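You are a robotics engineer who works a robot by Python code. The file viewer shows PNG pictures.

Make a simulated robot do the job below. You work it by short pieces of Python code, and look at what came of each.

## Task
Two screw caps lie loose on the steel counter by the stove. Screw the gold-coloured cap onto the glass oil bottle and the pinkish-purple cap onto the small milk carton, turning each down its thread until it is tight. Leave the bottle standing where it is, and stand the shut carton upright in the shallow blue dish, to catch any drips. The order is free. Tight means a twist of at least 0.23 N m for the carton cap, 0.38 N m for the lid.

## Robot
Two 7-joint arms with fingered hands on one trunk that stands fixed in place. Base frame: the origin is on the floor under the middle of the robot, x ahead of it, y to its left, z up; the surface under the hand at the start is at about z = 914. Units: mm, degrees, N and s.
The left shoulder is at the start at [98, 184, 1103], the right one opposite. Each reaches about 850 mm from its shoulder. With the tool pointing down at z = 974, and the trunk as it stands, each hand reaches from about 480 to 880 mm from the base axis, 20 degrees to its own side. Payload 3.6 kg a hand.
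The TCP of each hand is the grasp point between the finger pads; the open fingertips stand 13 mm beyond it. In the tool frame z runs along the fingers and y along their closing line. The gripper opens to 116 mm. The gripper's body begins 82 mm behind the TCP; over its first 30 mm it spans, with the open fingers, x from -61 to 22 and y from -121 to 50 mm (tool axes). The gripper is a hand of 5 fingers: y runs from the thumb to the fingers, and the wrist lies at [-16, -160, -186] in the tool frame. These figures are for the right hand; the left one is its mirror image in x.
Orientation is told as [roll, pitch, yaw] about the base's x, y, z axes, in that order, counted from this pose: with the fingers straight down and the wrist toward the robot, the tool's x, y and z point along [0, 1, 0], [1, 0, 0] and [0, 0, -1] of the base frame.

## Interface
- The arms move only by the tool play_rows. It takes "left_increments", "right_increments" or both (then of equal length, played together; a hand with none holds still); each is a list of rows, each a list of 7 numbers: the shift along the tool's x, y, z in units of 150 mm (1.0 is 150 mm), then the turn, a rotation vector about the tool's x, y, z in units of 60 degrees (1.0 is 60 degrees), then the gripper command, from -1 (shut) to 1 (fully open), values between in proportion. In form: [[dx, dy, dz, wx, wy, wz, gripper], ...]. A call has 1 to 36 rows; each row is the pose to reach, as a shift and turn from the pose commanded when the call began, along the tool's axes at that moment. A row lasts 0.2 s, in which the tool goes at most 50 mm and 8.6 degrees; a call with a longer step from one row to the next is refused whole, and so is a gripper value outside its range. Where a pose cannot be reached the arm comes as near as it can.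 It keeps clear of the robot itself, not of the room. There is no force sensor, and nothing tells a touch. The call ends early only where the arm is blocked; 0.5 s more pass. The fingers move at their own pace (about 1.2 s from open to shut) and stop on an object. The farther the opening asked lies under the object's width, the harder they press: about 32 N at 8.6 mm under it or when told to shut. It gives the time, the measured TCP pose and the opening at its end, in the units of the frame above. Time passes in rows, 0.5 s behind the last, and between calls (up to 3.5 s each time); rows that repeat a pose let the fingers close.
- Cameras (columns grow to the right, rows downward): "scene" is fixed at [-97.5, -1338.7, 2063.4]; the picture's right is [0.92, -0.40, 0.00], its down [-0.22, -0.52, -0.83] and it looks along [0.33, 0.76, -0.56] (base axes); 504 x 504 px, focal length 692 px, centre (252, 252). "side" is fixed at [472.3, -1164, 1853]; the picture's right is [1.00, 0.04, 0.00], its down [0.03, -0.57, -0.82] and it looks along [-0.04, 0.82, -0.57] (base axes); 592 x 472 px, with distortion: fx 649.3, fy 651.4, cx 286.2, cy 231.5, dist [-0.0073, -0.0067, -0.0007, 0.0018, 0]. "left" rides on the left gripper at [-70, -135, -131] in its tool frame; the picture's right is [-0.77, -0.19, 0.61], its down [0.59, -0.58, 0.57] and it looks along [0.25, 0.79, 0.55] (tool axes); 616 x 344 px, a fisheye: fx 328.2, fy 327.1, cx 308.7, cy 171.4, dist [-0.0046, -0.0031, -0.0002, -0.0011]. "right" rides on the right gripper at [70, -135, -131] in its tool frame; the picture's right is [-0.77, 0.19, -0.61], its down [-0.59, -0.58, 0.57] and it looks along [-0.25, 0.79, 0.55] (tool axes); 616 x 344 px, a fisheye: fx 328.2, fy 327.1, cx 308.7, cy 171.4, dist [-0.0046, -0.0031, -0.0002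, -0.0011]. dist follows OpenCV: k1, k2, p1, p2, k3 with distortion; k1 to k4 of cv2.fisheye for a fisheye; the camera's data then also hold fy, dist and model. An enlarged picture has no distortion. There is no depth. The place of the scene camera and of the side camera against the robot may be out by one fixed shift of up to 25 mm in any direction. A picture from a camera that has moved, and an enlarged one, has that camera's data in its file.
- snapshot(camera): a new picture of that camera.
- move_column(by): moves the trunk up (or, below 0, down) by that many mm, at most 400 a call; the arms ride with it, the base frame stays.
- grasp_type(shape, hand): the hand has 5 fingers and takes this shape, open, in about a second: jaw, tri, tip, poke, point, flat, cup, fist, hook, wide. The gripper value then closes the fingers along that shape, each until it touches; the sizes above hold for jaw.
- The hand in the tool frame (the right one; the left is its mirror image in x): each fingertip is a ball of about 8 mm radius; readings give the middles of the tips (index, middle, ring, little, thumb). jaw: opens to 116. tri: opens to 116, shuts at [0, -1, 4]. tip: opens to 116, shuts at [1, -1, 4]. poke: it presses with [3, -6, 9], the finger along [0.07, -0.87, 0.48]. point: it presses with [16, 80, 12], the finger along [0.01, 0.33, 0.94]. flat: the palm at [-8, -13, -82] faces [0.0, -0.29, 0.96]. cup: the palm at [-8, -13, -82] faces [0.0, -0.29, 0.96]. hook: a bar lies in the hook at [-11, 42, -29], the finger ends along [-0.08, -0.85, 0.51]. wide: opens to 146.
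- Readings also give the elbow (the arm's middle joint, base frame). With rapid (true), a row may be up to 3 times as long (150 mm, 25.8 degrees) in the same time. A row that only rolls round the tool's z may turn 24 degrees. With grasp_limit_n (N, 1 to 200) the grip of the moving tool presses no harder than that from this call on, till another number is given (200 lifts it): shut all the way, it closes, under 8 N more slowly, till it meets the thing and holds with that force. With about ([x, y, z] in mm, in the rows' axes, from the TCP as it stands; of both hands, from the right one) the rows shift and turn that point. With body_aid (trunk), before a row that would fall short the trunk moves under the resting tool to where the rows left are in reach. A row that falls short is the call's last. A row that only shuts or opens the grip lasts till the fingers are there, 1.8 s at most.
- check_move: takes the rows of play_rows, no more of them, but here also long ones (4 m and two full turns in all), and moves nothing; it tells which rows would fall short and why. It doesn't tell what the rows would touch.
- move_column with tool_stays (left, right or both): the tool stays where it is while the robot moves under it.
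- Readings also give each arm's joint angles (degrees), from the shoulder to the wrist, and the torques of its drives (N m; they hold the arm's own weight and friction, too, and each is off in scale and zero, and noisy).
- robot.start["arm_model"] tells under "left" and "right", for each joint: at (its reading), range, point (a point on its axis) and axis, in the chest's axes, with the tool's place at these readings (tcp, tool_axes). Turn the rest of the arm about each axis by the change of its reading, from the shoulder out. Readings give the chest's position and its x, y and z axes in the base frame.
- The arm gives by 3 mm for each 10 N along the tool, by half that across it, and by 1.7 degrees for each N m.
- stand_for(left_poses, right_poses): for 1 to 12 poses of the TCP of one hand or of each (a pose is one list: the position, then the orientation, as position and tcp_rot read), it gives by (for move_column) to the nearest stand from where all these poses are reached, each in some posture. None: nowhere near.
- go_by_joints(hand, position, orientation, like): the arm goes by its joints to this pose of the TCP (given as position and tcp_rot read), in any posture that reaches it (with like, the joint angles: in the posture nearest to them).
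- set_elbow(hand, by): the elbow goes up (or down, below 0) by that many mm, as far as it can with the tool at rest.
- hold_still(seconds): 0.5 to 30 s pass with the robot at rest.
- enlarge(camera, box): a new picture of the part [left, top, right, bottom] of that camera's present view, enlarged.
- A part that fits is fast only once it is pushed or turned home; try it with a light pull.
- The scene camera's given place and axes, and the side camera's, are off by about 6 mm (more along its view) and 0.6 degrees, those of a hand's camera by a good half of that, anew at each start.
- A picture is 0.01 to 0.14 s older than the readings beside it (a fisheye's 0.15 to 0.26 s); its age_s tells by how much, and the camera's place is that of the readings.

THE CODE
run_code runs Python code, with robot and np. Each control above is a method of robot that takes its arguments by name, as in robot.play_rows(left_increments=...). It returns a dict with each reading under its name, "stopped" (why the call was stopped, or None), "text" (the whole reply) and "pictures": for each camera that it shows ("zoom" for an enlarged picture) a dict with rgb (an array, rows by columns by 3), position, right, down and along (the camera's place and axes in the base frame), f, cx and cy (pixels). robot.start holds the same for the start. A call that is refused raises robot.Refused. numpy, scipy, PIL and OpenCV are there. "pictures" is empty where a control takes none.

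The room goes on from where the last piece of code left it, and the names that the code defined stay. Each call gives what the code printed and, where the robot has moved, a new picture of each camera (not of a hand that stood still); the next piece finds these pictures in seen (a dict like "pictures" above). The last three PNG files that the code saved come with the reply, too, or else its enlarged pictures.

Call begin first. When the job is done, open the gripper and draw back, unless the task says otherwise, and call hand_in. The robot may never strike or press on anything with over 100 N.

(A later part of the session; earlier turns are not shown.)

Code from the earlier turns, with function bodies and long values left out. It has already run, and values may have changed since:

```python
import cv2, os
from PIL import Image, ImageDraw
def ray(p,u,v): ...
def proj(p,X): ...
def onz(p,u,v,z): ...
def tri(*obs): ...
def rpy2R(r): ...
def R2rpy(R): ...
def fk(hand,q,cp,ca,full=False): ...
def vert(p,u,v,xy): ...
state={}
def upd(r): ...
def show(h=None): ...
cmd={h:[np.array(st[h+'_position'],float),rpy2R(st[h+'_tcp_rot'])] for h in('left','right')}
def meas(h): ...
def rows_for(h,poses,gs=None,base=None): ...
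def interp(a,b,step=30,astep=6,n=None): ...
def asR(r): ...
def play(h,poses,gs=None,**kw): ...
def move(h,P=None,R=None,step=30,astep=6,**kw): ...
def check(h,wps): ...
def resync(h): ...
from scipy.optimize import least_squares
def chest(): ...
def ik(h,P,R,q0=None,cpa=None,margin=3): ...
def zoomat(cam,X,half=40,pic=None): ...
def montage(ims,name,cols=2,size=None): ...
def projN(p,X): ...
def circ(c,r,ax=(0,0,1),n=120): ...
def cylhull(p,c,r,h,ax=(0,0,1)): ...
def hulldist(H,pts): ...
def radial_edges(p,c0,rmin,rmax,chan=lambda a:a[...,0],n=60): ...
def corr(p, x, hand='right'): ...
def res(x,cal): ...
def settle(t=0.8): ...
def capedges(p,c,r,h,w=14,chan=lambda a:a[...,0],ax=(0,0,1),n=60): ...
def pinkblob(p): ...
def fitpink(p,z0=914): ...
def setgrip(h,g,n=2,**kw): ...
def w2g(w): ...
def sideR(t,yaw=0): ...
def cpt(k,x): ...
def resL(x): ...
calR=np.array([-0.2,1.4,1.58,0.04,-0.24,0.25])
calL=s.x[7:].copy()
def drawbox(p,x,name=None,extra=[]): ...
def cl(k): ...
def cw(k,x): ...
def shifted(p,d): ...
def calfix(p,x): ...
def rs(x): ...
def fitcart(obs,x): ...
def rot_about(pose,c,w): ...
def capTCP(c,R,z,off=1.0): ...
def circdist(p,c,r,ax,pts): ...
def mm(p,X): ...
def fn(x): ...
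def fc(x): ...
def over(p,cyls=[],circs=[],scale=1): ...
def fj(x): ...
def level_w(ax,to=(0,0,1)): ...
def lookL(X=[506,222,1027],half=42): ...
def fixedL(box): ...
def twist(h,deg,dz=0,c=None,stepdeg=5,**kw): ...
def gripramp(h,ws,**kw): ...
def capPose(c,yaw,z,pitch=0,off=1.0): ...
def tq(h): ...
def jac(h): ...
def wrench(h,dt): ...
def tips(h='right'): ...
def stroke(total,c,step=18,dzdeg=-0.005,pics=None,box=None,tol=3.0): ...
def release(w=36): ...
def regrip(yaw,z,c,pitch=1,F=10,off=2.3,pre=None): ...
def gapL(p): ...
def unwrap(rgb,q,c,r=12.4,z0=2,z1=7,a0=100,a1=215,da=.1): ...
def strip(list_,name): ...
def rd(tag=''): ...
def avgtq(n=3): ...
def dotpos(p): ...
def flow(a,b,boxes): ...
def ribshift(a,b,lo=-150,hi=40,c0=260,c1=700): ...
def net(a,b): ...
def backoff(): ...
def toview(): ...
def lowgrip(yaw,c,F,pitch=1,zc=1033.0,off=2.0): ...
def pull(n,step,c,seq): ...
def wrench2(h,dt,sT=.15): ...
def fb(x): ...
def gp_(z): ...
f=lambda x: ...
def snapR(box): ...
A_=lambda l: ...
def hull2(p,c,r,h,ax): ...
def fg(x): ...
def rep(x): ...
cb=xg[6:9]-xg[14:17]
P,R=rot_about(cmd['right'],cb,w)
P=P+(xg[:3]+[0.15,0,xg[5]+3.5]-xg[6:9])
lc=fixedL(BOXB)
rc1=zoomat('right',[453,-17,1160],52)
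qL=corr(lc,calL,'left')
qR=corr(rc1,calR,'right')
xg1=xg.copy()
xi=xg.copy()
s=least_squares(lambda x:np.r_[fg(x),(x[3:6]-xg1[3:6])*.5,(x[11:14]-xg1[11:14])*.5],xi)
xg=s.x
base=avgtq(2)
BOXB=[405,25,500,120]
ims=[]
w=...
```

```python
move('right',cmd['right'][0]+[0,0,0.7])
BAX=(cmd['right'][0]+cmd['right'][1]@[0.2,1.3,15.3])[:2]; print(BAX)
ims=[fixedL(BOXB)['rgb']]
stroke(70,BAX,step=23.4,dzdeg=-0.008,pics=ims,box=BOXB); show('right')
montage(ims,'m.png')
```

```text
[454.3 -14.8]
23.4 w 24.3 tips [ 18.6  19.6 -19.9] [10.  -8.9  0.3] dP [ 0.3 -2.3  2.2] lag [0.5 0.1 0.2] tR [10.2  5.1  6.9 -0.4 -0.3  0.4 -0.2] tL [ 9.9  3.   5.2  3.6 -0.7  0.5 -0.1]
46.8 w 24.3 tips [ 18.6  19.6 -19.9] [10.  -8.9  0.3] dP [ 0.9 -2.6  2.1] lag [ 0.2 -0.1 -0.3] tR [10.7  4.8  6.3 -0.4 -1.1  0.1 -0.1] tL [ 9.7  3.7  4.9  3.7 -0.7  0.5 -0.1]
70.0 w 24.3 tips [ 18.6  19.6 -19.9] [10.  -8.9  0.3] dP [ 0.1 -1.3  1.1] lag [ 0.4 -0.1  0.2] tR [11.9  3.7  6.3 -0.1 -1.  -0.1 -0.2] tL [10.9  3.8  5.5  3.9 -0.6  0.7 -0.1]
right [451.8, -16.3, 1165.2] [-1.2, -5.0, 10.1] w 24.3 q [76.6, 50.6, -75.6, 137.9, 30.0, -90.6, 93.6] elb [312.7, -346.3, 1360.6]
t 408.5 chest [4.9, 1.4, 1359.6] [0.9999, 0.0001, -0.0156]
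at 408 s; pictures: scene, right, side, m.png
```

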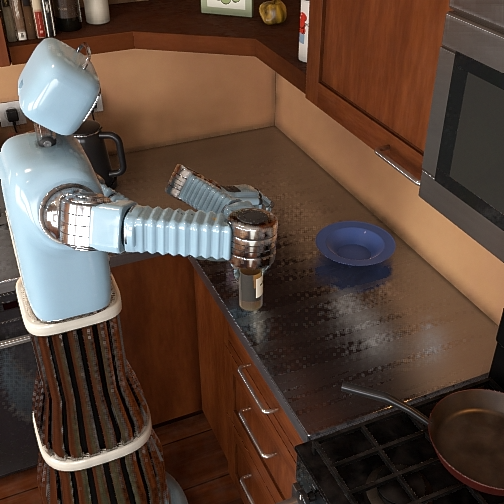

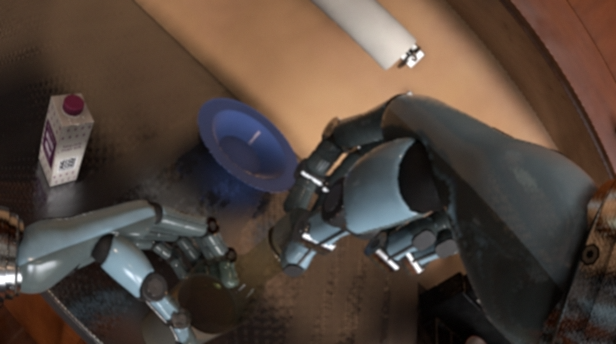

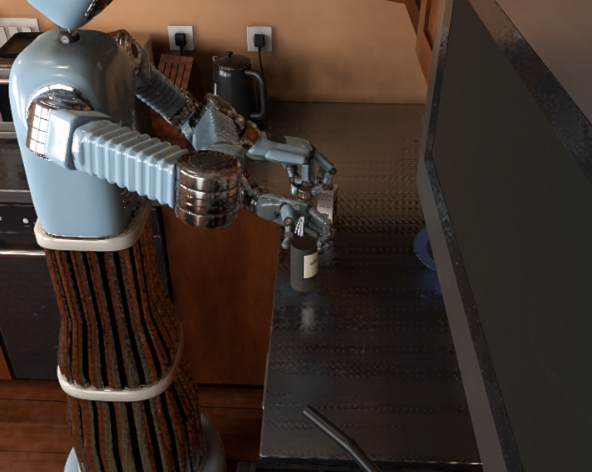

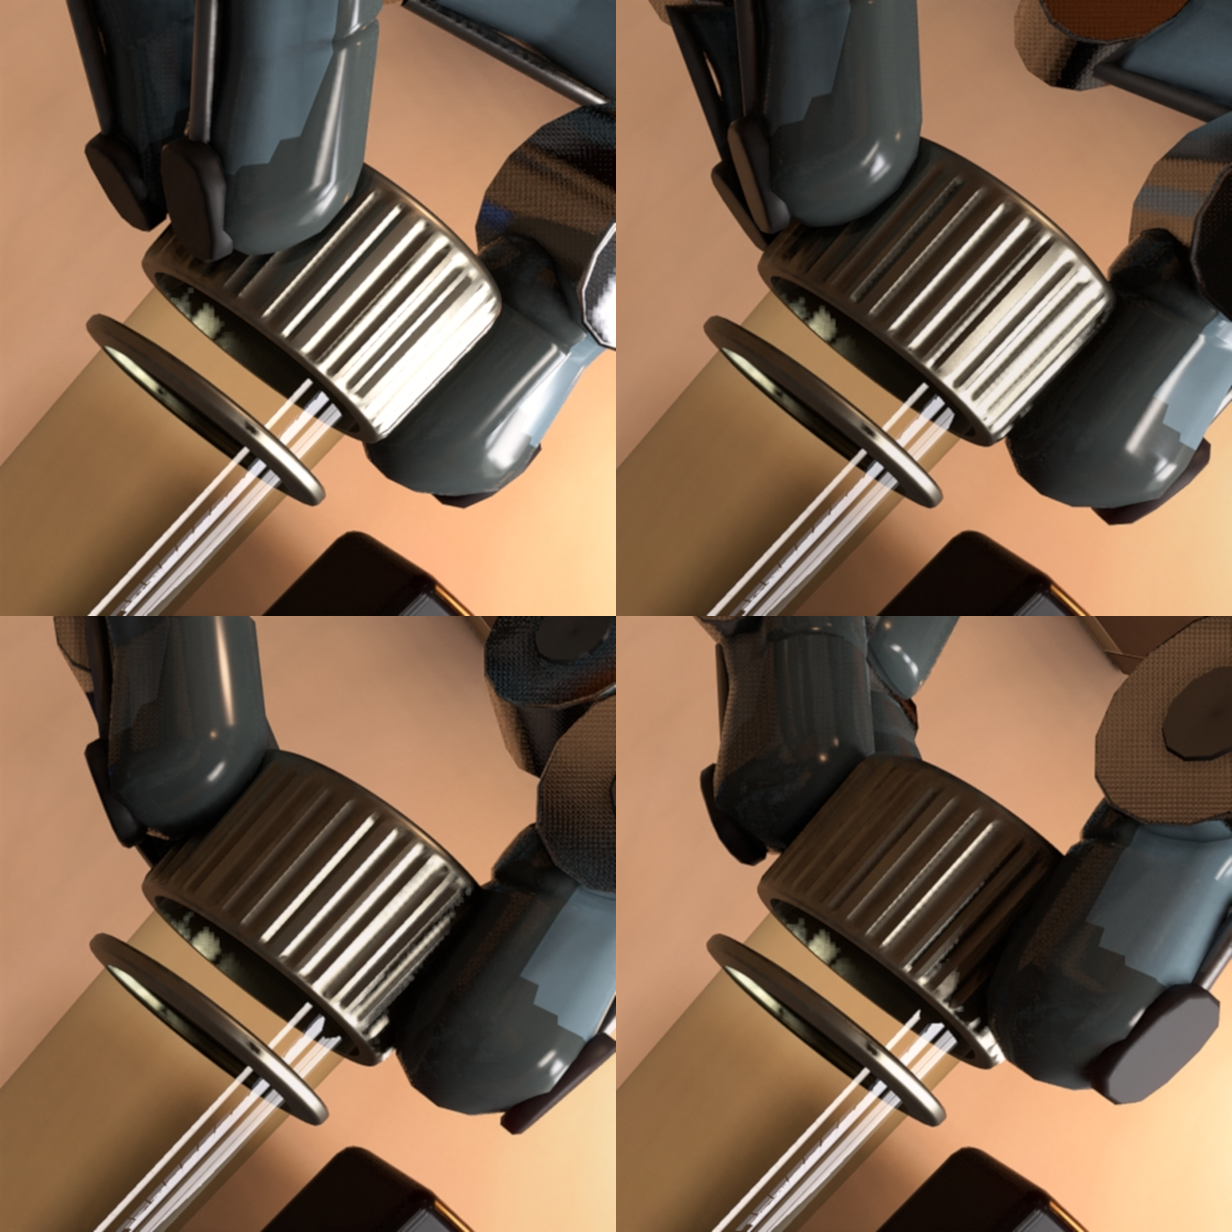

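```python
refB=ims[0]
def descent(img):
    f=flow(refB,img,dict(ring=(100,326,20),cap=(152,272,16))); d=np.array(f['cap'][:2])-np.array(f['ring'][:2]); return round(float(d@[-0.68,0.73])/9.9,2),f['ring'],f['cap'][2]
def releaseB(): gripramp('right',[20,25,30,36,44,44])
def regripB(yaw,z,F,pitch=-3,off=1.3):
    P,R=capPose(BAX,yaw,z,pitch,off); move('right',P,R,step=5,astep=6); settle(.5); pic=fixedL(BOXB)
    gripramp('right',[38,33,29,26,23,20,17,14,0,0],grasp_limit_n=F); settle(.5); t=tips(); print('regrip y',t[:,1],'x',t[:,0],'w',state['right_width'],'dP',meas('right')[0]-cmd['right'][0],'descent',descent(pic['rgb']))
    return abs(t[0,1]-t[1,1])<3 and 36<(t[0,1]+t[1,1])/2-t[2,1]<46,pic
print([descent(i) for i in ims])
opensB=[]; zB=1161.5
for k in range(2):
    releaseB(); ok,pic=regripB(82,zB,14); opensB.append(pic)
    if not ok: break
    ims=[]; d,ok=stroke(70,BAX,step=23.4,dzdeg=-0.008,pics=ims,box=BOXB); zB-=0.55
    if not ok: break
montage([o['rgb'] for o in opensB]+ims[-2:],'m.png')
```

```text
[(0.0, (0, 0, 1.0), 1.0), (0.28, (2, 2, 1.0), 1.0), (0.5, (3, 3, 1.0), 1.0), (0.72, (4, 4, 1.0), 1.0)]
regrip y [ 20.2  20.8 -18.7] x [ 9.5 -9.7 -0.1] w 25.3 dP [-0.1 -1.4  1. ] descent (0.79, (5, 2, 1.0), 1.0)
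23.4 w 25.4 tips [ 20.2  22.6 -18.7] [ 9.5 -8.7 -0.1] dP [-0.  -1.4  1. ] lag [ 0.1 -0.1  0.2] tR [12.1  3.1  8.2 -1.  -0.1  0.9 -0.1] tL [10.5  3.   4.5  3.9 -0.6  0.5 -0.2]
46.8 w 25.4 tips [ 20.2  22.6 -18.7] [ 9.5 -8.7 -0.1] dP [-2.1 -2.2  0.9] lag [0.2 0.  0.1] tR [12.   4.5  8.1 -0.4 -1.2  0.3 -0.1] tL [ 9.8  3.1  4.8  3.5 -0.7  0.5 -0.1]
70.0 w 25.4 tips [ 20.2  22.6 -17.9] [ 9.5 -8.7 -0.3] dP [-0.9 -1.  -0.4] lag [ 0.4 -0.2  0.2] tR [12.3  3.9  7.6  0.1 -1.5  0.1 -0.1] tL [ 9.4  3.4  5.   3.8 -0.7  0.5 -0.1]
regrip y [ 18.1  20.8 -19.8] x [10.1 -9.2 -0.1] w 24.0 dP [-0.2 -2.7  0.2] descent (1.57, (3, 0, 1.0), 0.99)
23.4 w 24.3 tips [ 19.2  20.7 -20.4] [ 9.2 -9.4 -0.3] dP [-0.4 -3.1  0.2] lag [ 0.1 -0.3 -0. ] tR [11.8  3.2  7.5 -1.5 -0.1  0.7 -0.2] tL [ 9.7  4.6  5.4  2.8 -0.6  0.9 -0.1]
46.8 w 23.6 tips [ 17.9  21.  -21.1] [10.5 -9.7  0.1] dP [-0.1 -3.2 -0.6] lag [ 0.4 -0.1  0. ] tR [12.3  4.6  7.6 -0.4 -1.   0.2 -0.1] tL [10.6  5.   6.2  2.6 -0.5  1.3 -0.1]
70.0 w 24.0 tips [ 17.9  20.4 -20.1] [10.4 -9.   1.3] dP [ 0.1 -3.7 -0.8] lag [-0.1 -0.1 -0.1] tR [12.3  3.7  6.9 -0.  -1.3 -0.1 -0.1] tL [ 9.8  4.3  6.3  2.8 -0.5  1.2  0. ]
at 440 s; pictures: scene, right, left, side, m.png
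```

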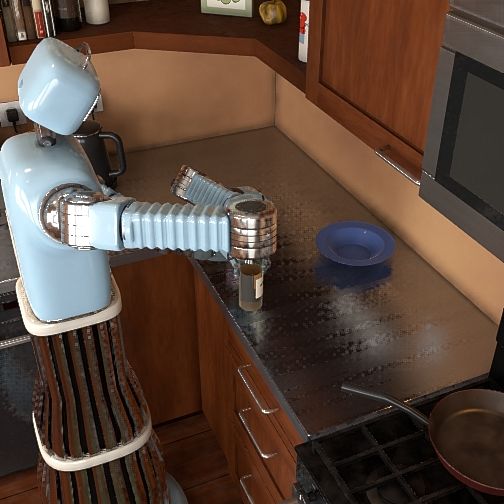

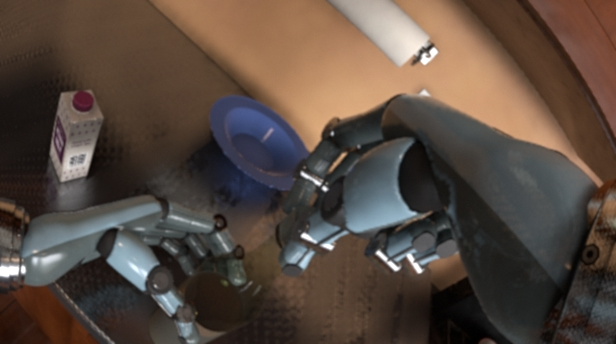

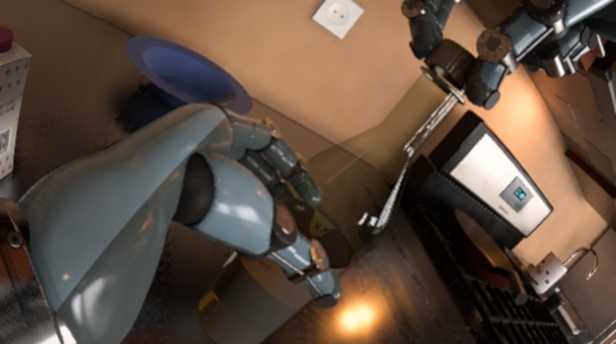

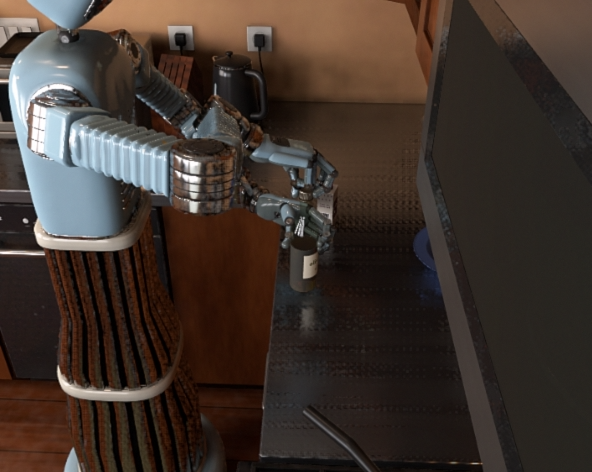

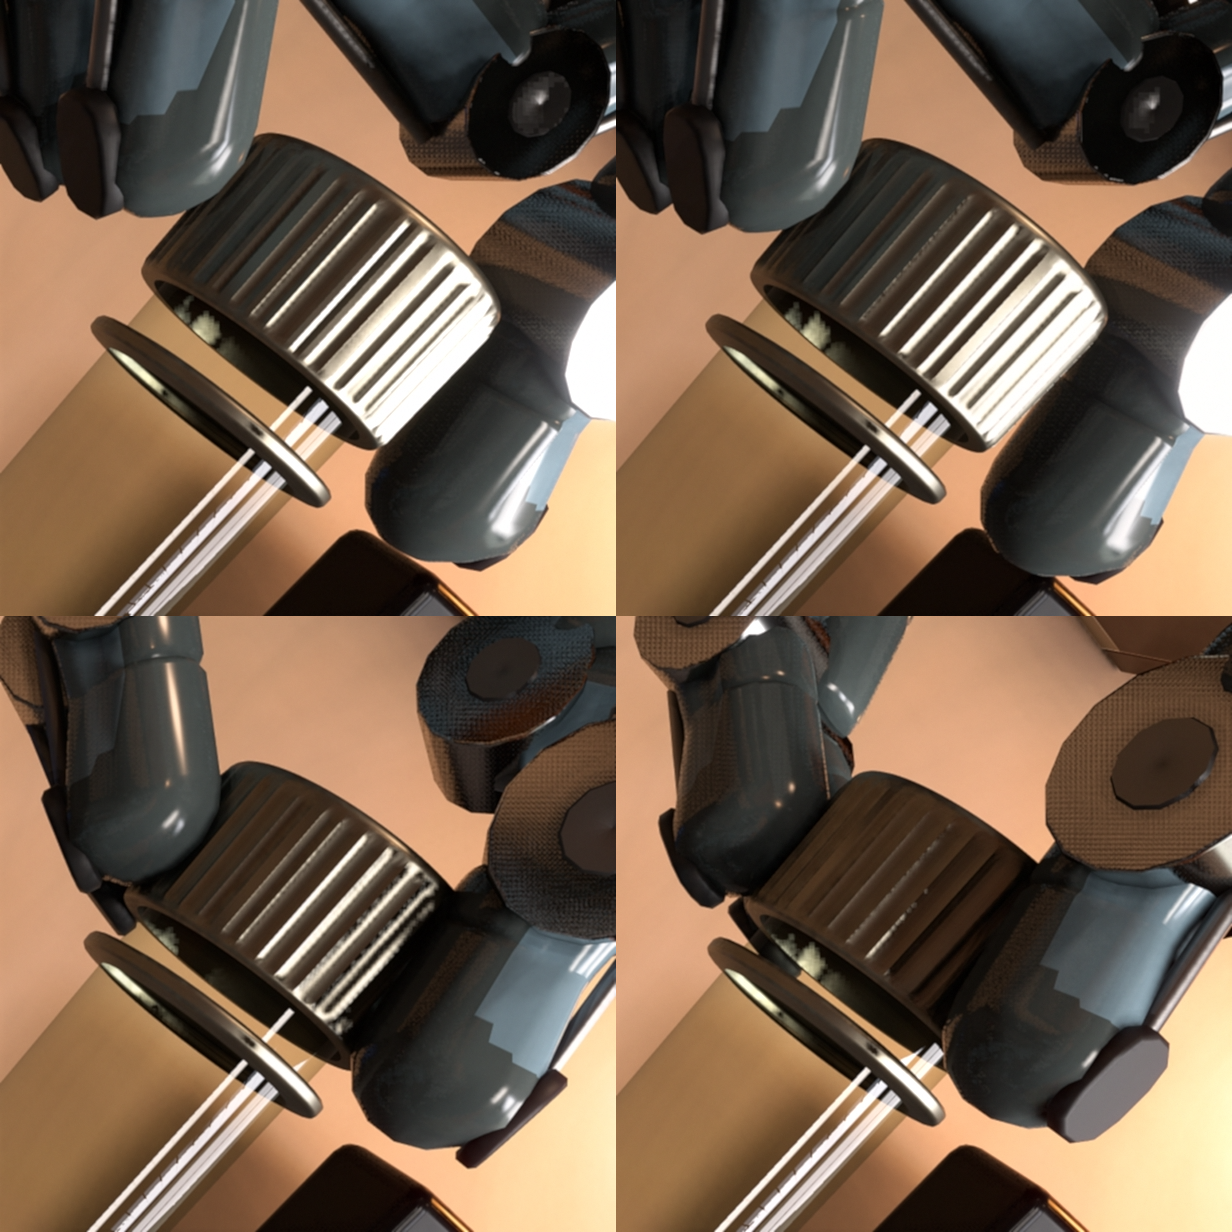

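```python
def strokeB(total,step,j7stop=0.12,dzdeg=-0.011):
    t0=tips(); done=0; ims=[]
    while done<total-1e-6:
        twist('right',-step,dzdeg*step,c=np.r_[BAX,1000]); done+=step; j7=state['right_joint torques'][6]; settle(.5); t=tips(); ims.append(fixedL(BOXB)['rgb'])
        print(done,'y',t[:,1],'x',t[:,0],'dP',meas('right')[0]-cmd['right'][0],'j7',j7,state['right_joint torques'][6],'L7',state['left_joint torques'][4:],'desc',descent(ims[-1]))
        if np.abs(t-t0).max()>3.5 or min(j7,state['right_joint torques'][6])>j7stop: return ims,False
    return ims,True
BAX=BAX+[0.3,0]
for k in range(2):
    releaseB(); ok,pic=regripB(82,zB,20); opensB.append(pic)
    if not ok: break
    ims,ok=strokeB(70,14); zB-=0.75
    if not ok: break
montage([opensB[-1]['rgb']]+ims[-3:],'m.png')
```

```text
regrip y [ 19.   22.3 -16.7] x [ 8.7 -9.7  0.8] w 24.4 dP [ 0.2 -1.9  0.2] descent (2.5, (0, 3, 0.99), 1.0)
at 449 s; pictures: scene, right, side, m.png
```

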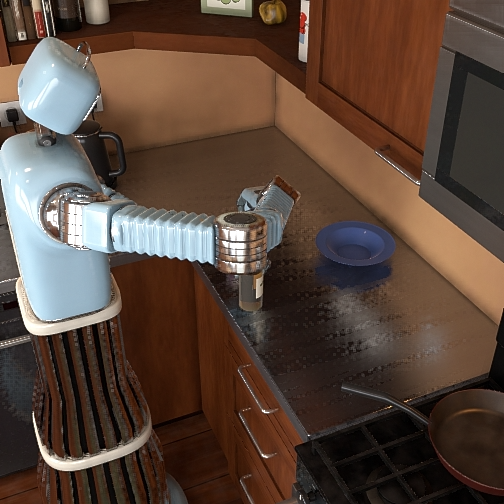

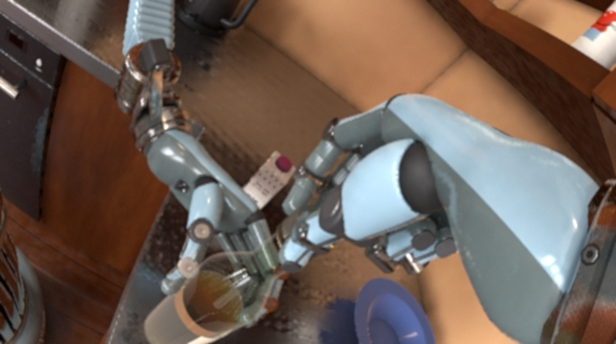

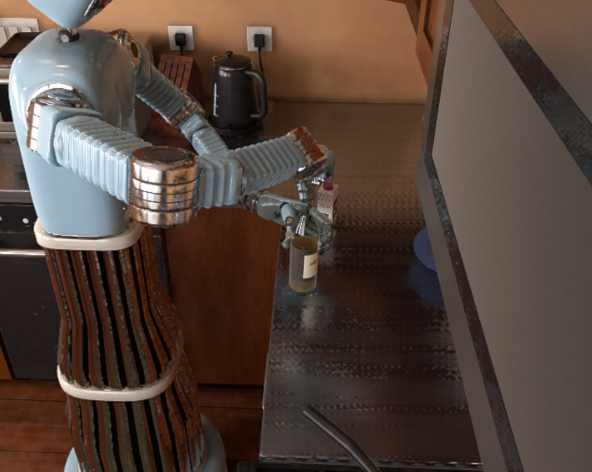

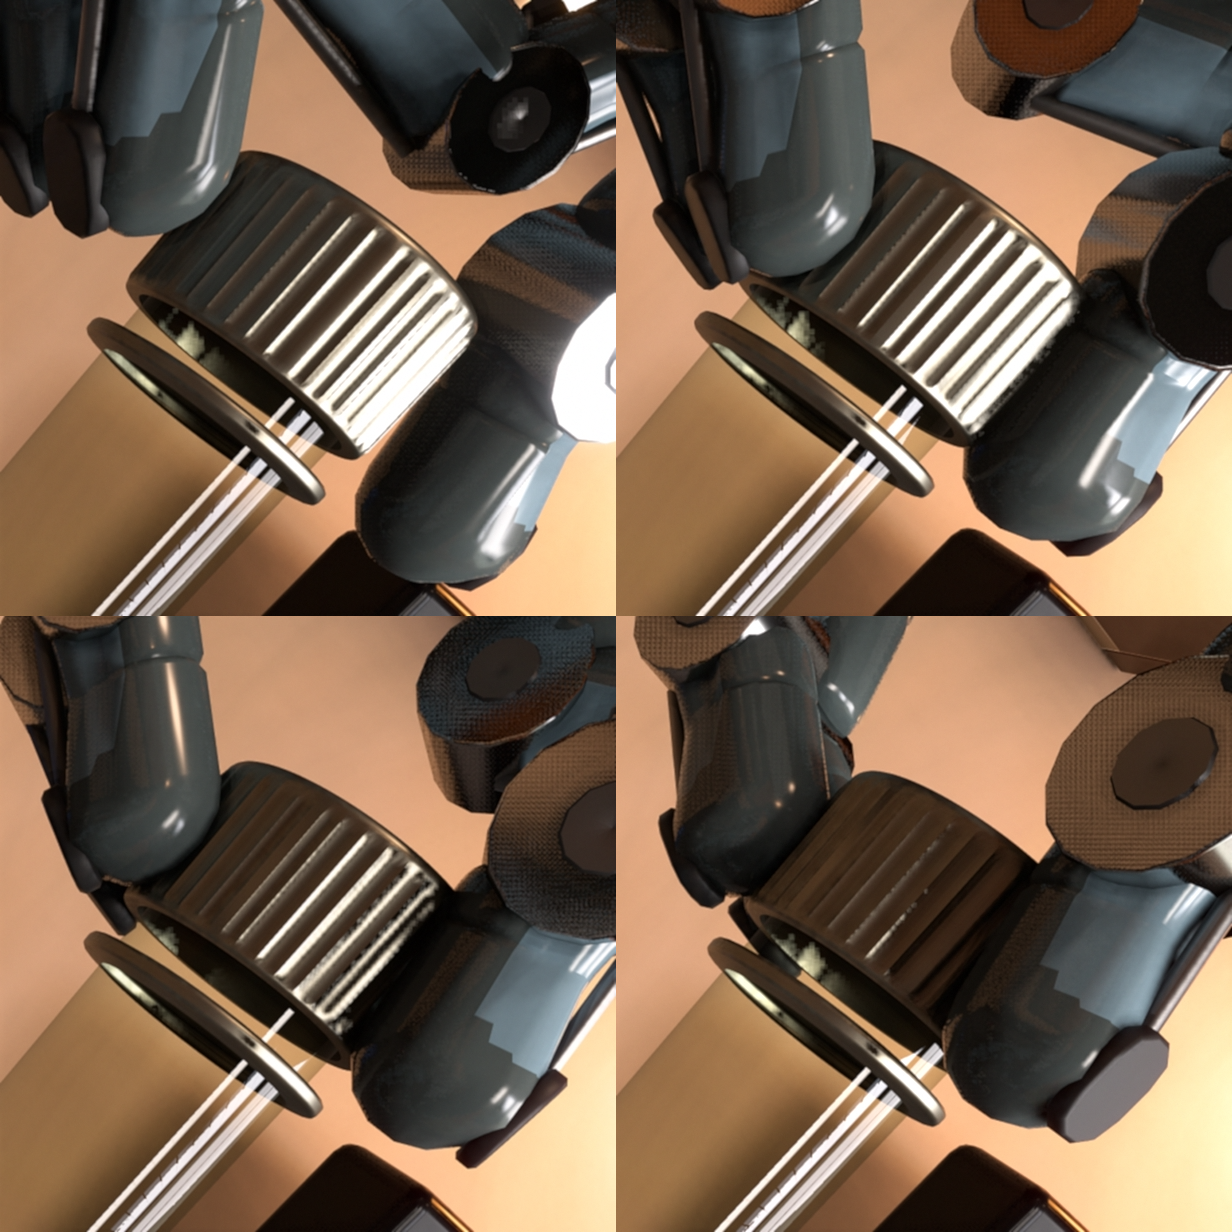

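```python
BAX=BAX+[1.7,0.7]
for k in range(2):
    releaseB(); ok,pic=regripB(82,zB,20); opensB.append(pic)
    if not ok: break
    ims,ok=strokeB(70,14); zB-=0.75
    if not ok: break
montage([opensB[-1]['rgb']]+ims[-3:],'m.png')
```

```text
regrip y [ 19.2  20.9 -18.8] x [10.4 -8.6  1.7] w 25.7 dP [-1.  -2.1  0.3] descent (2.49, (-2, -3, 1.0), 0.99)
14 y [ 19.2  20.9 -18.7] x [10.4 -8.6  0. ] dP [-1.9 -1.4  1.2] j7 -0.18 -0.15 L7 [-0.67, 0.55, -0.05] desc (2.49, (-18, -16, 1.0), 0.8)
28 y [ 19.2  21.8 -17.6] x [ 10.4 -10.8   0.9] dP [-1.6 -1.9  1.1] j7 -0.21 -0.12 L7 [-0.7, 0.57, -0.09] desc (2.74, (-17, -15, 1.0), 0.75)
42 y [ 19.2  21.8 -17.6] x [ 10.4 -10.8  -0.3] dP [-1.6 -1.5  1.1] j7 0.02 -0.05 L7 [-0.72, 0.64, -0.09] desc (1.86, (-15, -15, 0.91), 0.7)
56 y [ 17.7  21.8 -18.4] x [  8.7 -10.8   1.6] dP [-0.9 -0.7  0.7] j7 0.01 -0.1 L7 [-0.58, 1.02, -0.11] desc (1.79, (-11, -11, 0.95), 0.6)
70 y [ 14.2  19.6 -17. ] x [ 8.4 -9.   2.2] dP [-1.2 -0.6  0.5] j7 -0.11 -0.21 L7 [-0.54, 1.47, -0.05] desc (4.69, (19, 12, 0.7), 0.83)
at 464 s; pictures: scene, right, side, m.png
```

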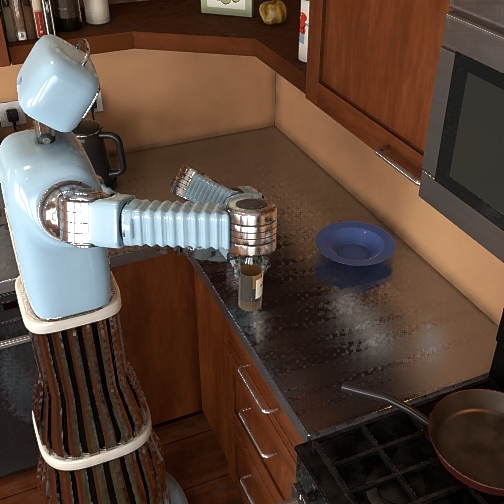

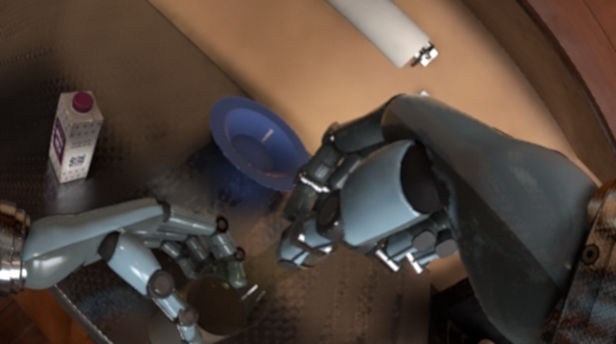

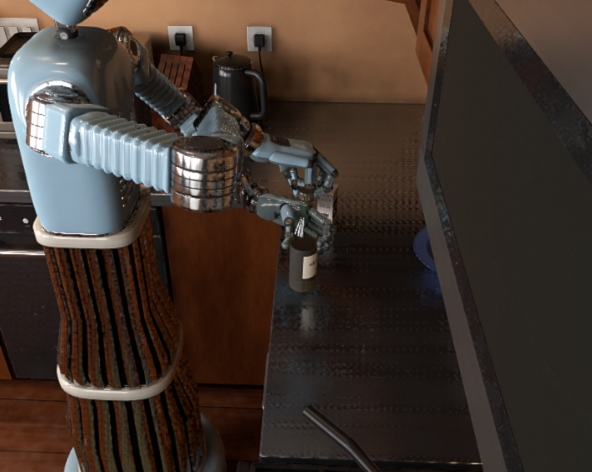

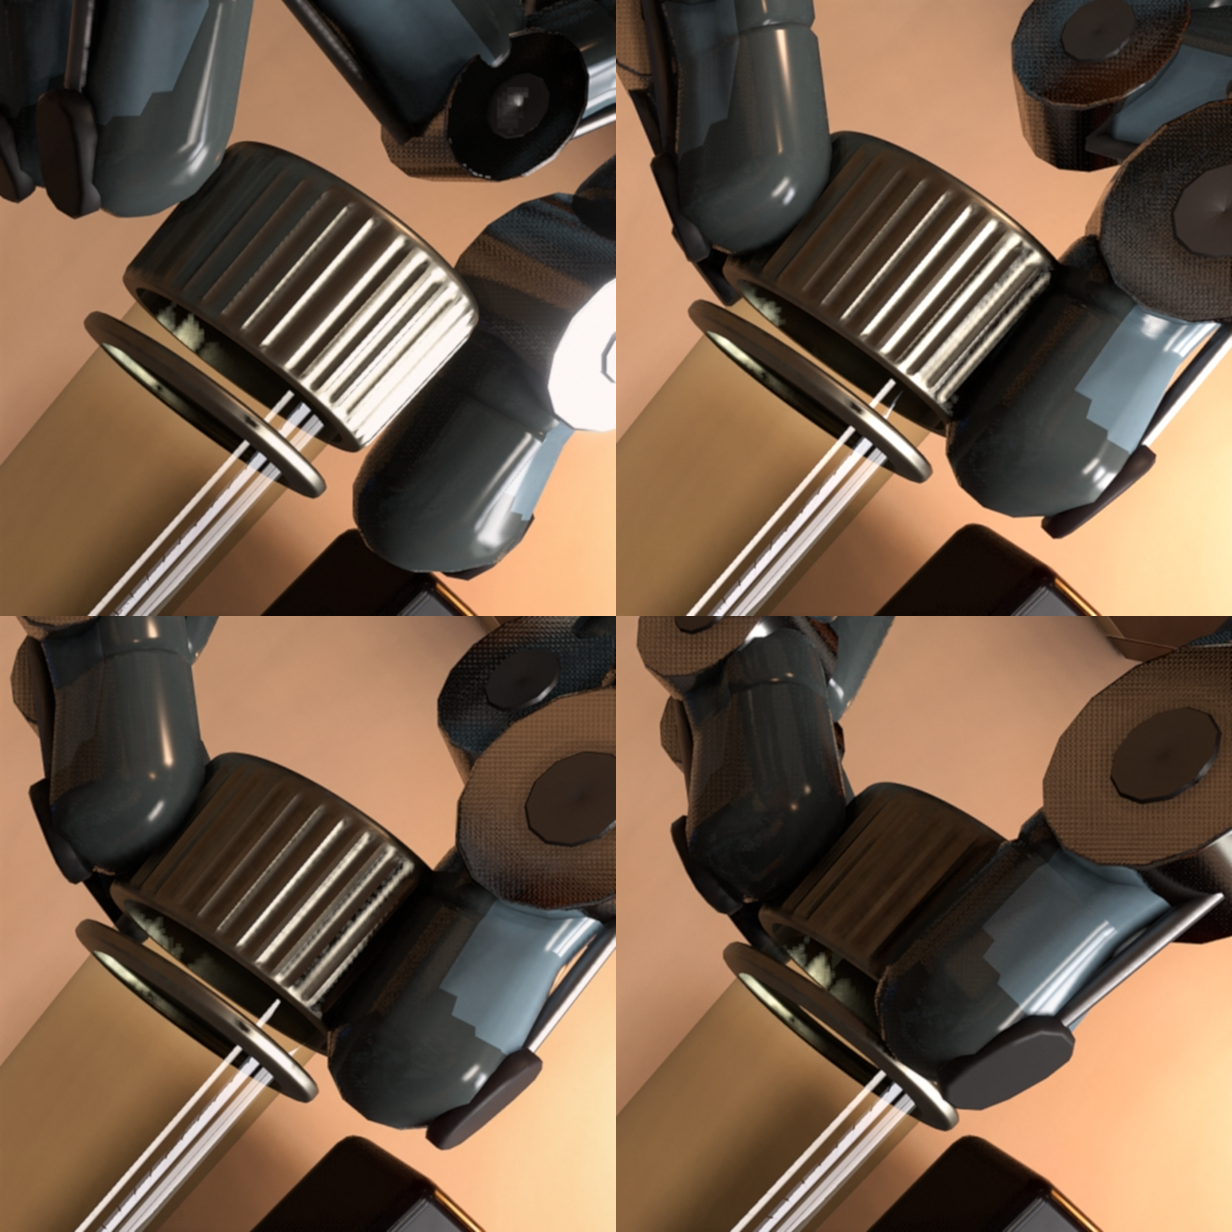

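```python
releaseB(); P,R=capPose(BAX,82,zB,-3,1.3); move('right',P,R,step=5,astep=6); settle(.6); pic=fixedL(BOXB); opensB.append(pic); print(descent(pic['rgb'])); show('left'); print(state['left_fingertips'])
rc=zoomat('right',[455,-15,1150],50); sd=zoomat('side',[458,-15,1030],65)
montage([opensB[-2]['rgb'],pic['rgb'],rc['rgb'],sd['rgb']],'m.png')
```

```text
(3.0, (8, 6, 0.99), 1.0)
left [449.4, -15.6, 1028.2] [-75.1, -0.2, -0.1] w 59.8 q [16.1, 44.9, -55.8, 107.4, 121.0, 15.2, -2.0] elb [124.3, 390.8, 1143.0]
t 470.6 chest [4.1, 1.0, 1366.3] [0.9999, -0.0001, -0.0145]
[[-8.0, 37.9, 4.8], [9.4, 38.5, 4.9], [27.8, 37.3, 0.4], [43.2, 37.0, -16.5], [-0.2, -34.9, 6.0]]
at 471 s; pictures: scene, right, side, m.png
```

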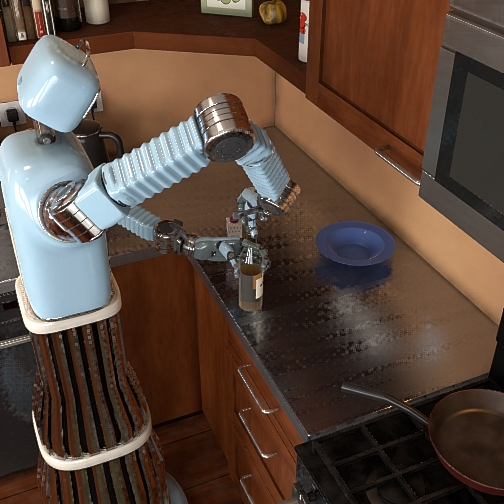

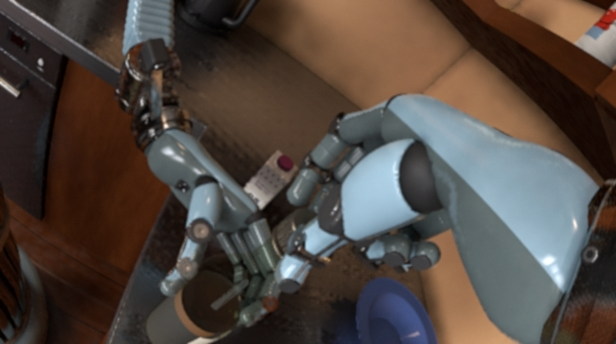

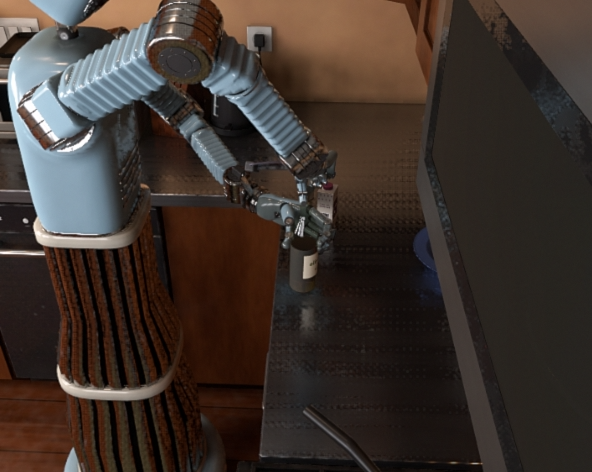

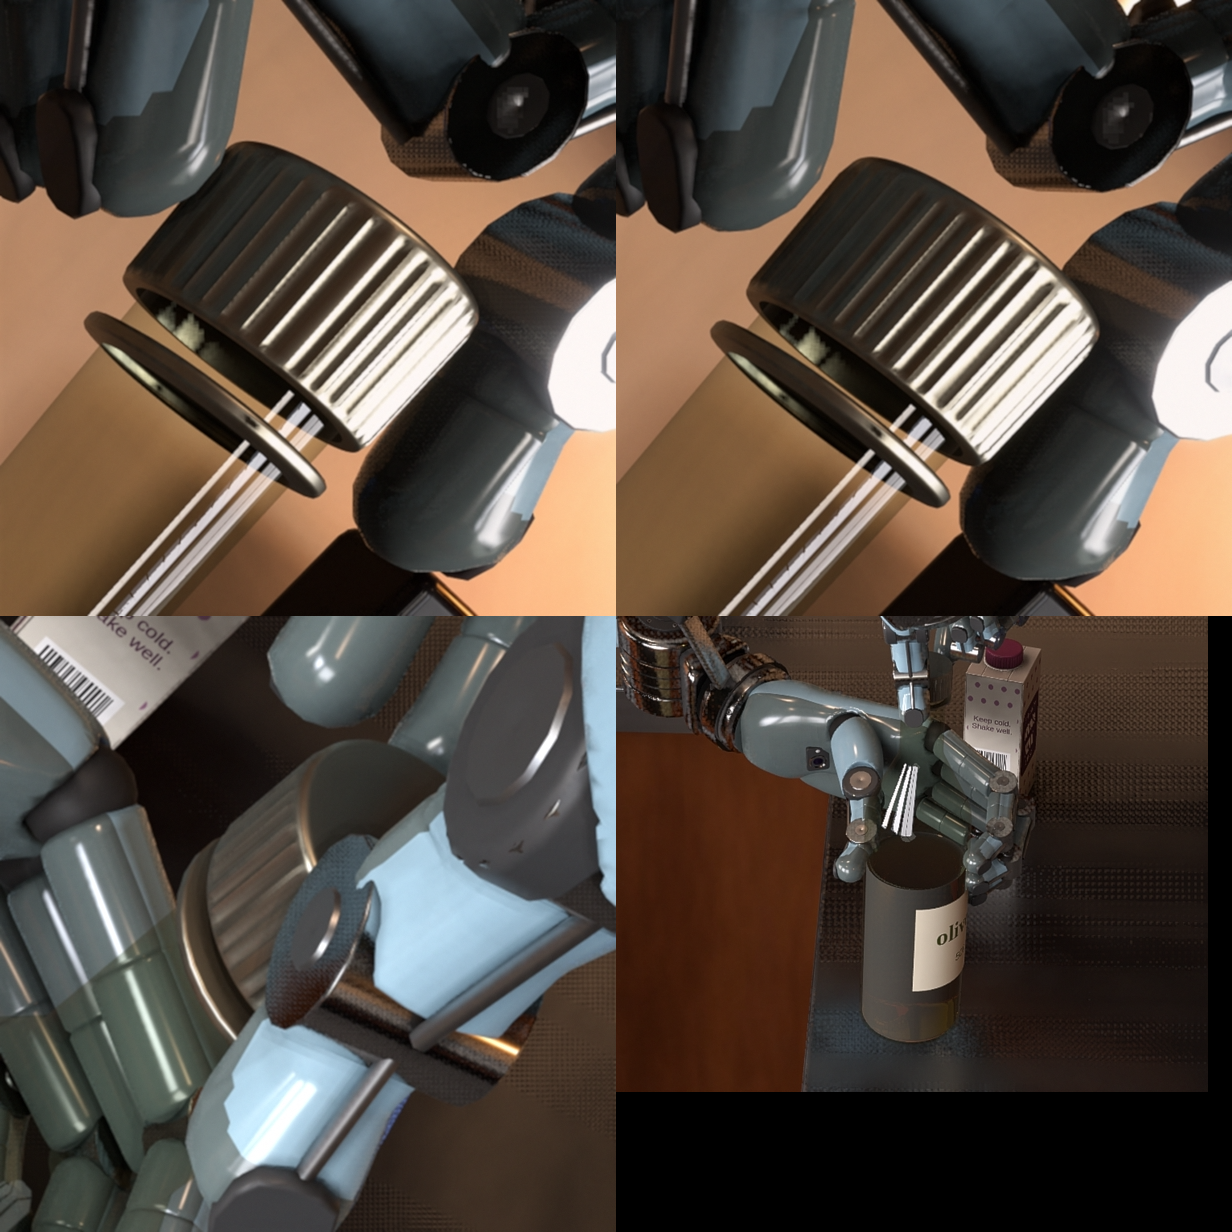

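```python
qg=corr(pic,calL,'left')
gpts=np.array([(747,295),(755,312),(820,370),(900,428),(960,461),(980,463),(1040,402),(1099,335),(1085,300),(1030,245),(940,190),(860,157),(838,165),(790,228)],float)-[616,0]
s=least_squares(lambda x:np.r_[hulldist(cylhull(qg,x,15.25,15.65),gpts),(x[0]-451)*.3],[451,-17,1147],loss='soft_l1'); gc=s.x; print(gc,s.fun)
refG=pic['rgb']
def unG(img):
    f=flow(refG,img,dict(r=(322,492,20))); du,dv,_=f['r']; M=np.float32([[1,0,-du],[0,1,-dv]]); im=cv2.warpAffine(img,M,(616,616))
    return unwrap(im,qg,gc,r=15.2,z0=3,z1=12,a0=90,a1=205)
def centre_err():
    t=tips(); xc=(t[0,1]-t[1,1])/(2*0.52)+(t[0,0]+t[1,0])/2; yc=((t[0,1]+t[1,1])/2+t[2,1])/2+1.1; return xc,yc
def probe():
    gripramp('right',[38,33,29,26,23,20,20],grasp_limit_n=6); settle(.5); xc,yc=centre_err(); print('probe',tips()[:,1],tips()[:,0],round(xc,1),round(yc,1)); return xc,yc
xc,yc=probe(); gripramp('right',[26,32,34,34])
R=cmd['right'][1]; d=R@np.array([xc*.8,(yc-1.1)*.8,0]); BAX=BAX+d[:2]; move('right',cmd['right'][0]+[d[0],d[1],0]); print(BAX); show('right')
settle(.5); base=avgtq(2); p0=fixedL(BOXB)
gripramp('right',[30,27,25,23,21,19,19,19],grasp_limit_n=200); settle(.5); rd('grip'); print(wrench2('right',tq('right')-base[0])); seq=[p0['rgb'],fixedL(BOXB)['rgb']]
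strip([unG(i) for i in [opensB[-2]['rgb'],refG]+seq],'u.png'); montage(seq,'m.png')
```

```text
[ 452.1  -17.6 1149.6] [-1.8  2.9  1.5 -1.  -4.3 -0.2  0.2  0.8  0.9 -0.1 -8.4 -3.2  4.7  0.4
  0.3]
probe [ 20.   21.1 -21.3] [ 9.5 -8.7  0.2] -0.7 0.7
[456.8 -14.4]
right [454.6, -17.6, 1159.5] [0.3, -3.1, 81.9] w 37.9 q [122.2, 49.0, -145.9, 105.4, 47.5, 32.1, 50.3] elb [287.8, -290.9, 1556.2]
t 475.6 chest [4.1, 1.2, 1366.4] [0.9999, -0.0001, -0.0144]
grip yaw 81.9 w 24.8 y [ 20.5  21.  -18. ] x [  9.7 -10.9   0. ] z [3.8 5.1 3.3] dP [-1.8 -1.6 -0.2] 
   tR [13.74, 2.77, 5.28, -2.6, 0.6, 0.77, -0.02] tL [10.97, 3.67, 5.46, 3.86, -0.55, 0.84, -0.11]
([-0.7, -0.01, -0.53, -0.04, 0.04, -0.01], 0.15)
at 480 s; pictures: scene, right, side, u.png, m.png
```

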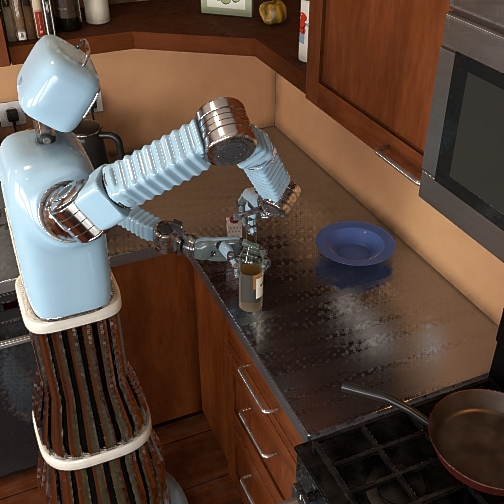

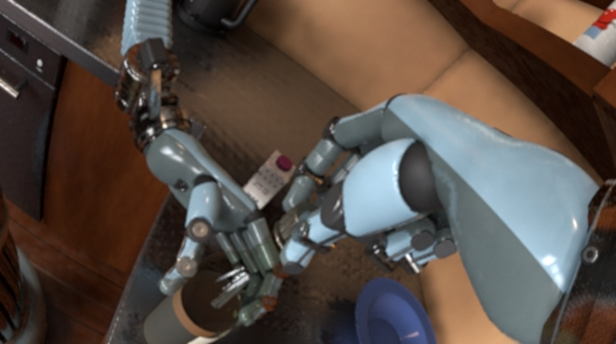

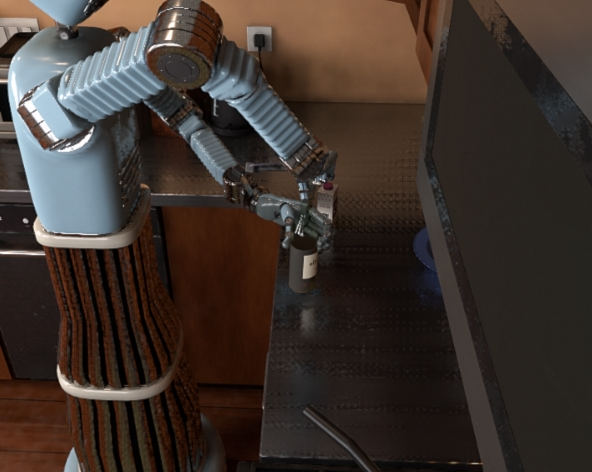

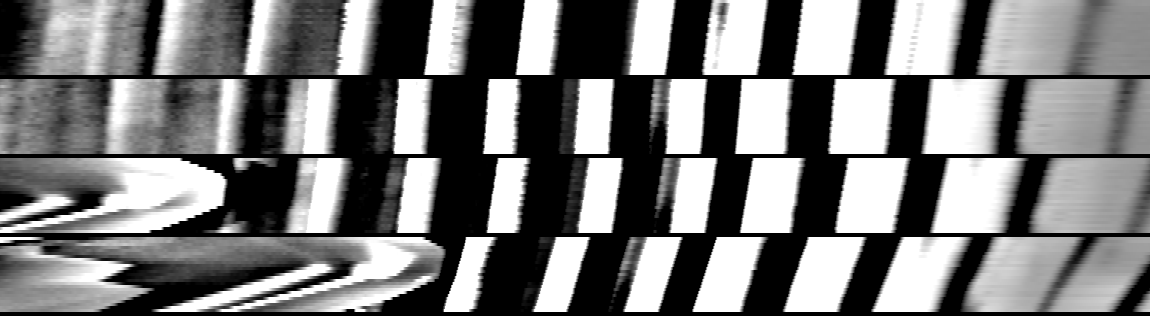

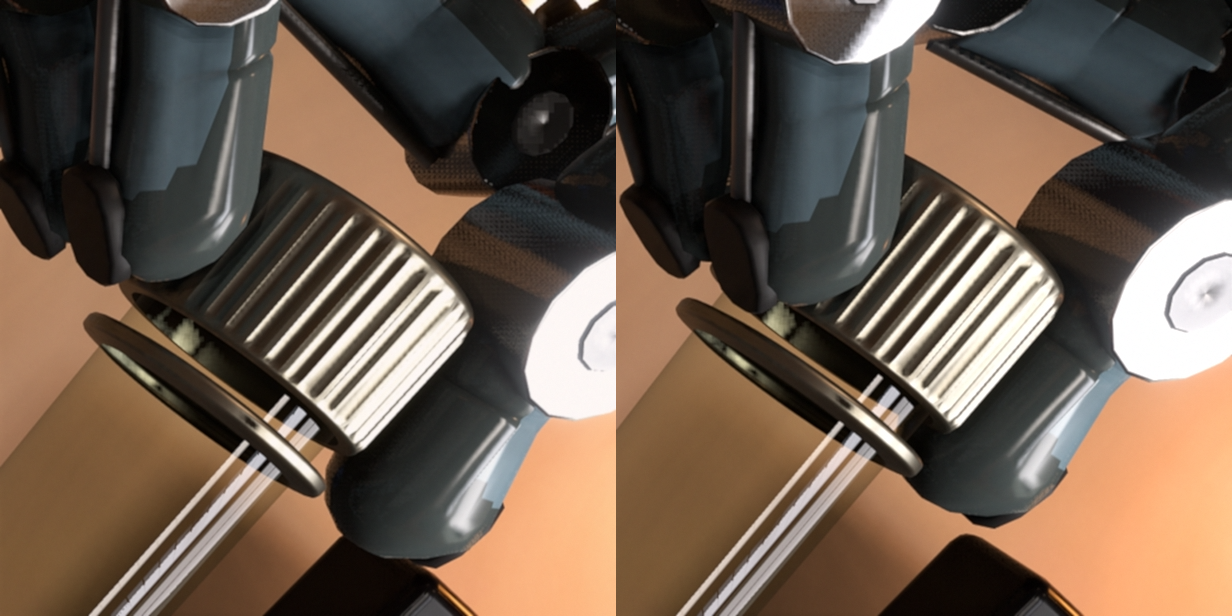

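```python
move('right',cmd['right'][0]-cmd['right'][1][:,1]*2.0); settle(.5); rd('shifted'); seq=[fixedL(BOXB)['rgb']]
def pullB(n,step,seq,base):
    for k in range(n):
        twist('right',-step,-0.01*step,c=np.r_[BAX,1000],stepdeg=4); t=tips(); j=state['right_joint torques']; settle(.5); seq.append(fixedL(BOXB)['rgb']); j2=state['right_joint torques']
        print(state['right_tcp_rot'][2],'y',t[:,1],'x',t[:,0],'j5-7',j[4:],j2[4:],'L',state['left_joint torques'][4:],'ring',flow(refG,seq[-1],dict(r=(322,492,20)))['r'],'elb',state['right_elbow'][2])
        if abs(t[2,0])>6 or abs(t[0,1]-t[1,1])>4.5: print('stop'); break
pullB(7,4,seq,base)
strip([unG(i) for i in seq],'u.png'); montage([seq[0],seq[-1]],'m.png')
```

```text
shifted yaw 81.9 w 24.8 y [ 20.5  21.  -18. ] x [  9.7 -10.9   0. ] z [3.8 5.1 3.3] dP [-1.1 -1.6 -0.4] 
   tR [13.81, 2.68, 5.33, -2.29, 0.51, 0.75, -0.04] tL [10.34, 4.23, 5.87, 3.05, -0.51, 1.06, -0.08]
78.1 y [ 20.5  21.  -18. ] x [  9.7 -10.9   0. ] j5-7 [0.23, 0.65, -0.02] [0.41, 0.61, -0.03] L [-0.5, 1.0, -0.1] ring (-30, -27, 0.55) elb 1552.4
73.9 y [ 18.8  21.5 -17.3] x [10.1 -9.5 -1.4] j5-7 [0.38, 0.47, -0.13] [0.42, 0.18, -0.2] L [-0.62, 0.83, -0.19] ring (-30, -28, 0.66) elb 1543.6
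70.3 y [ 17.4  22.6 -18.6] x [ 10.1 -10.3  -0.9] j5-7 [0.36, 0.23, 0.01] [0.35, 0.13, -0.06] L [-0.53, 0.75, -0.22] ring (-18, -17, 0.76) elb 1537.9
stop
at 484 s; pictures: scene, right, side, u.png, m.png
```

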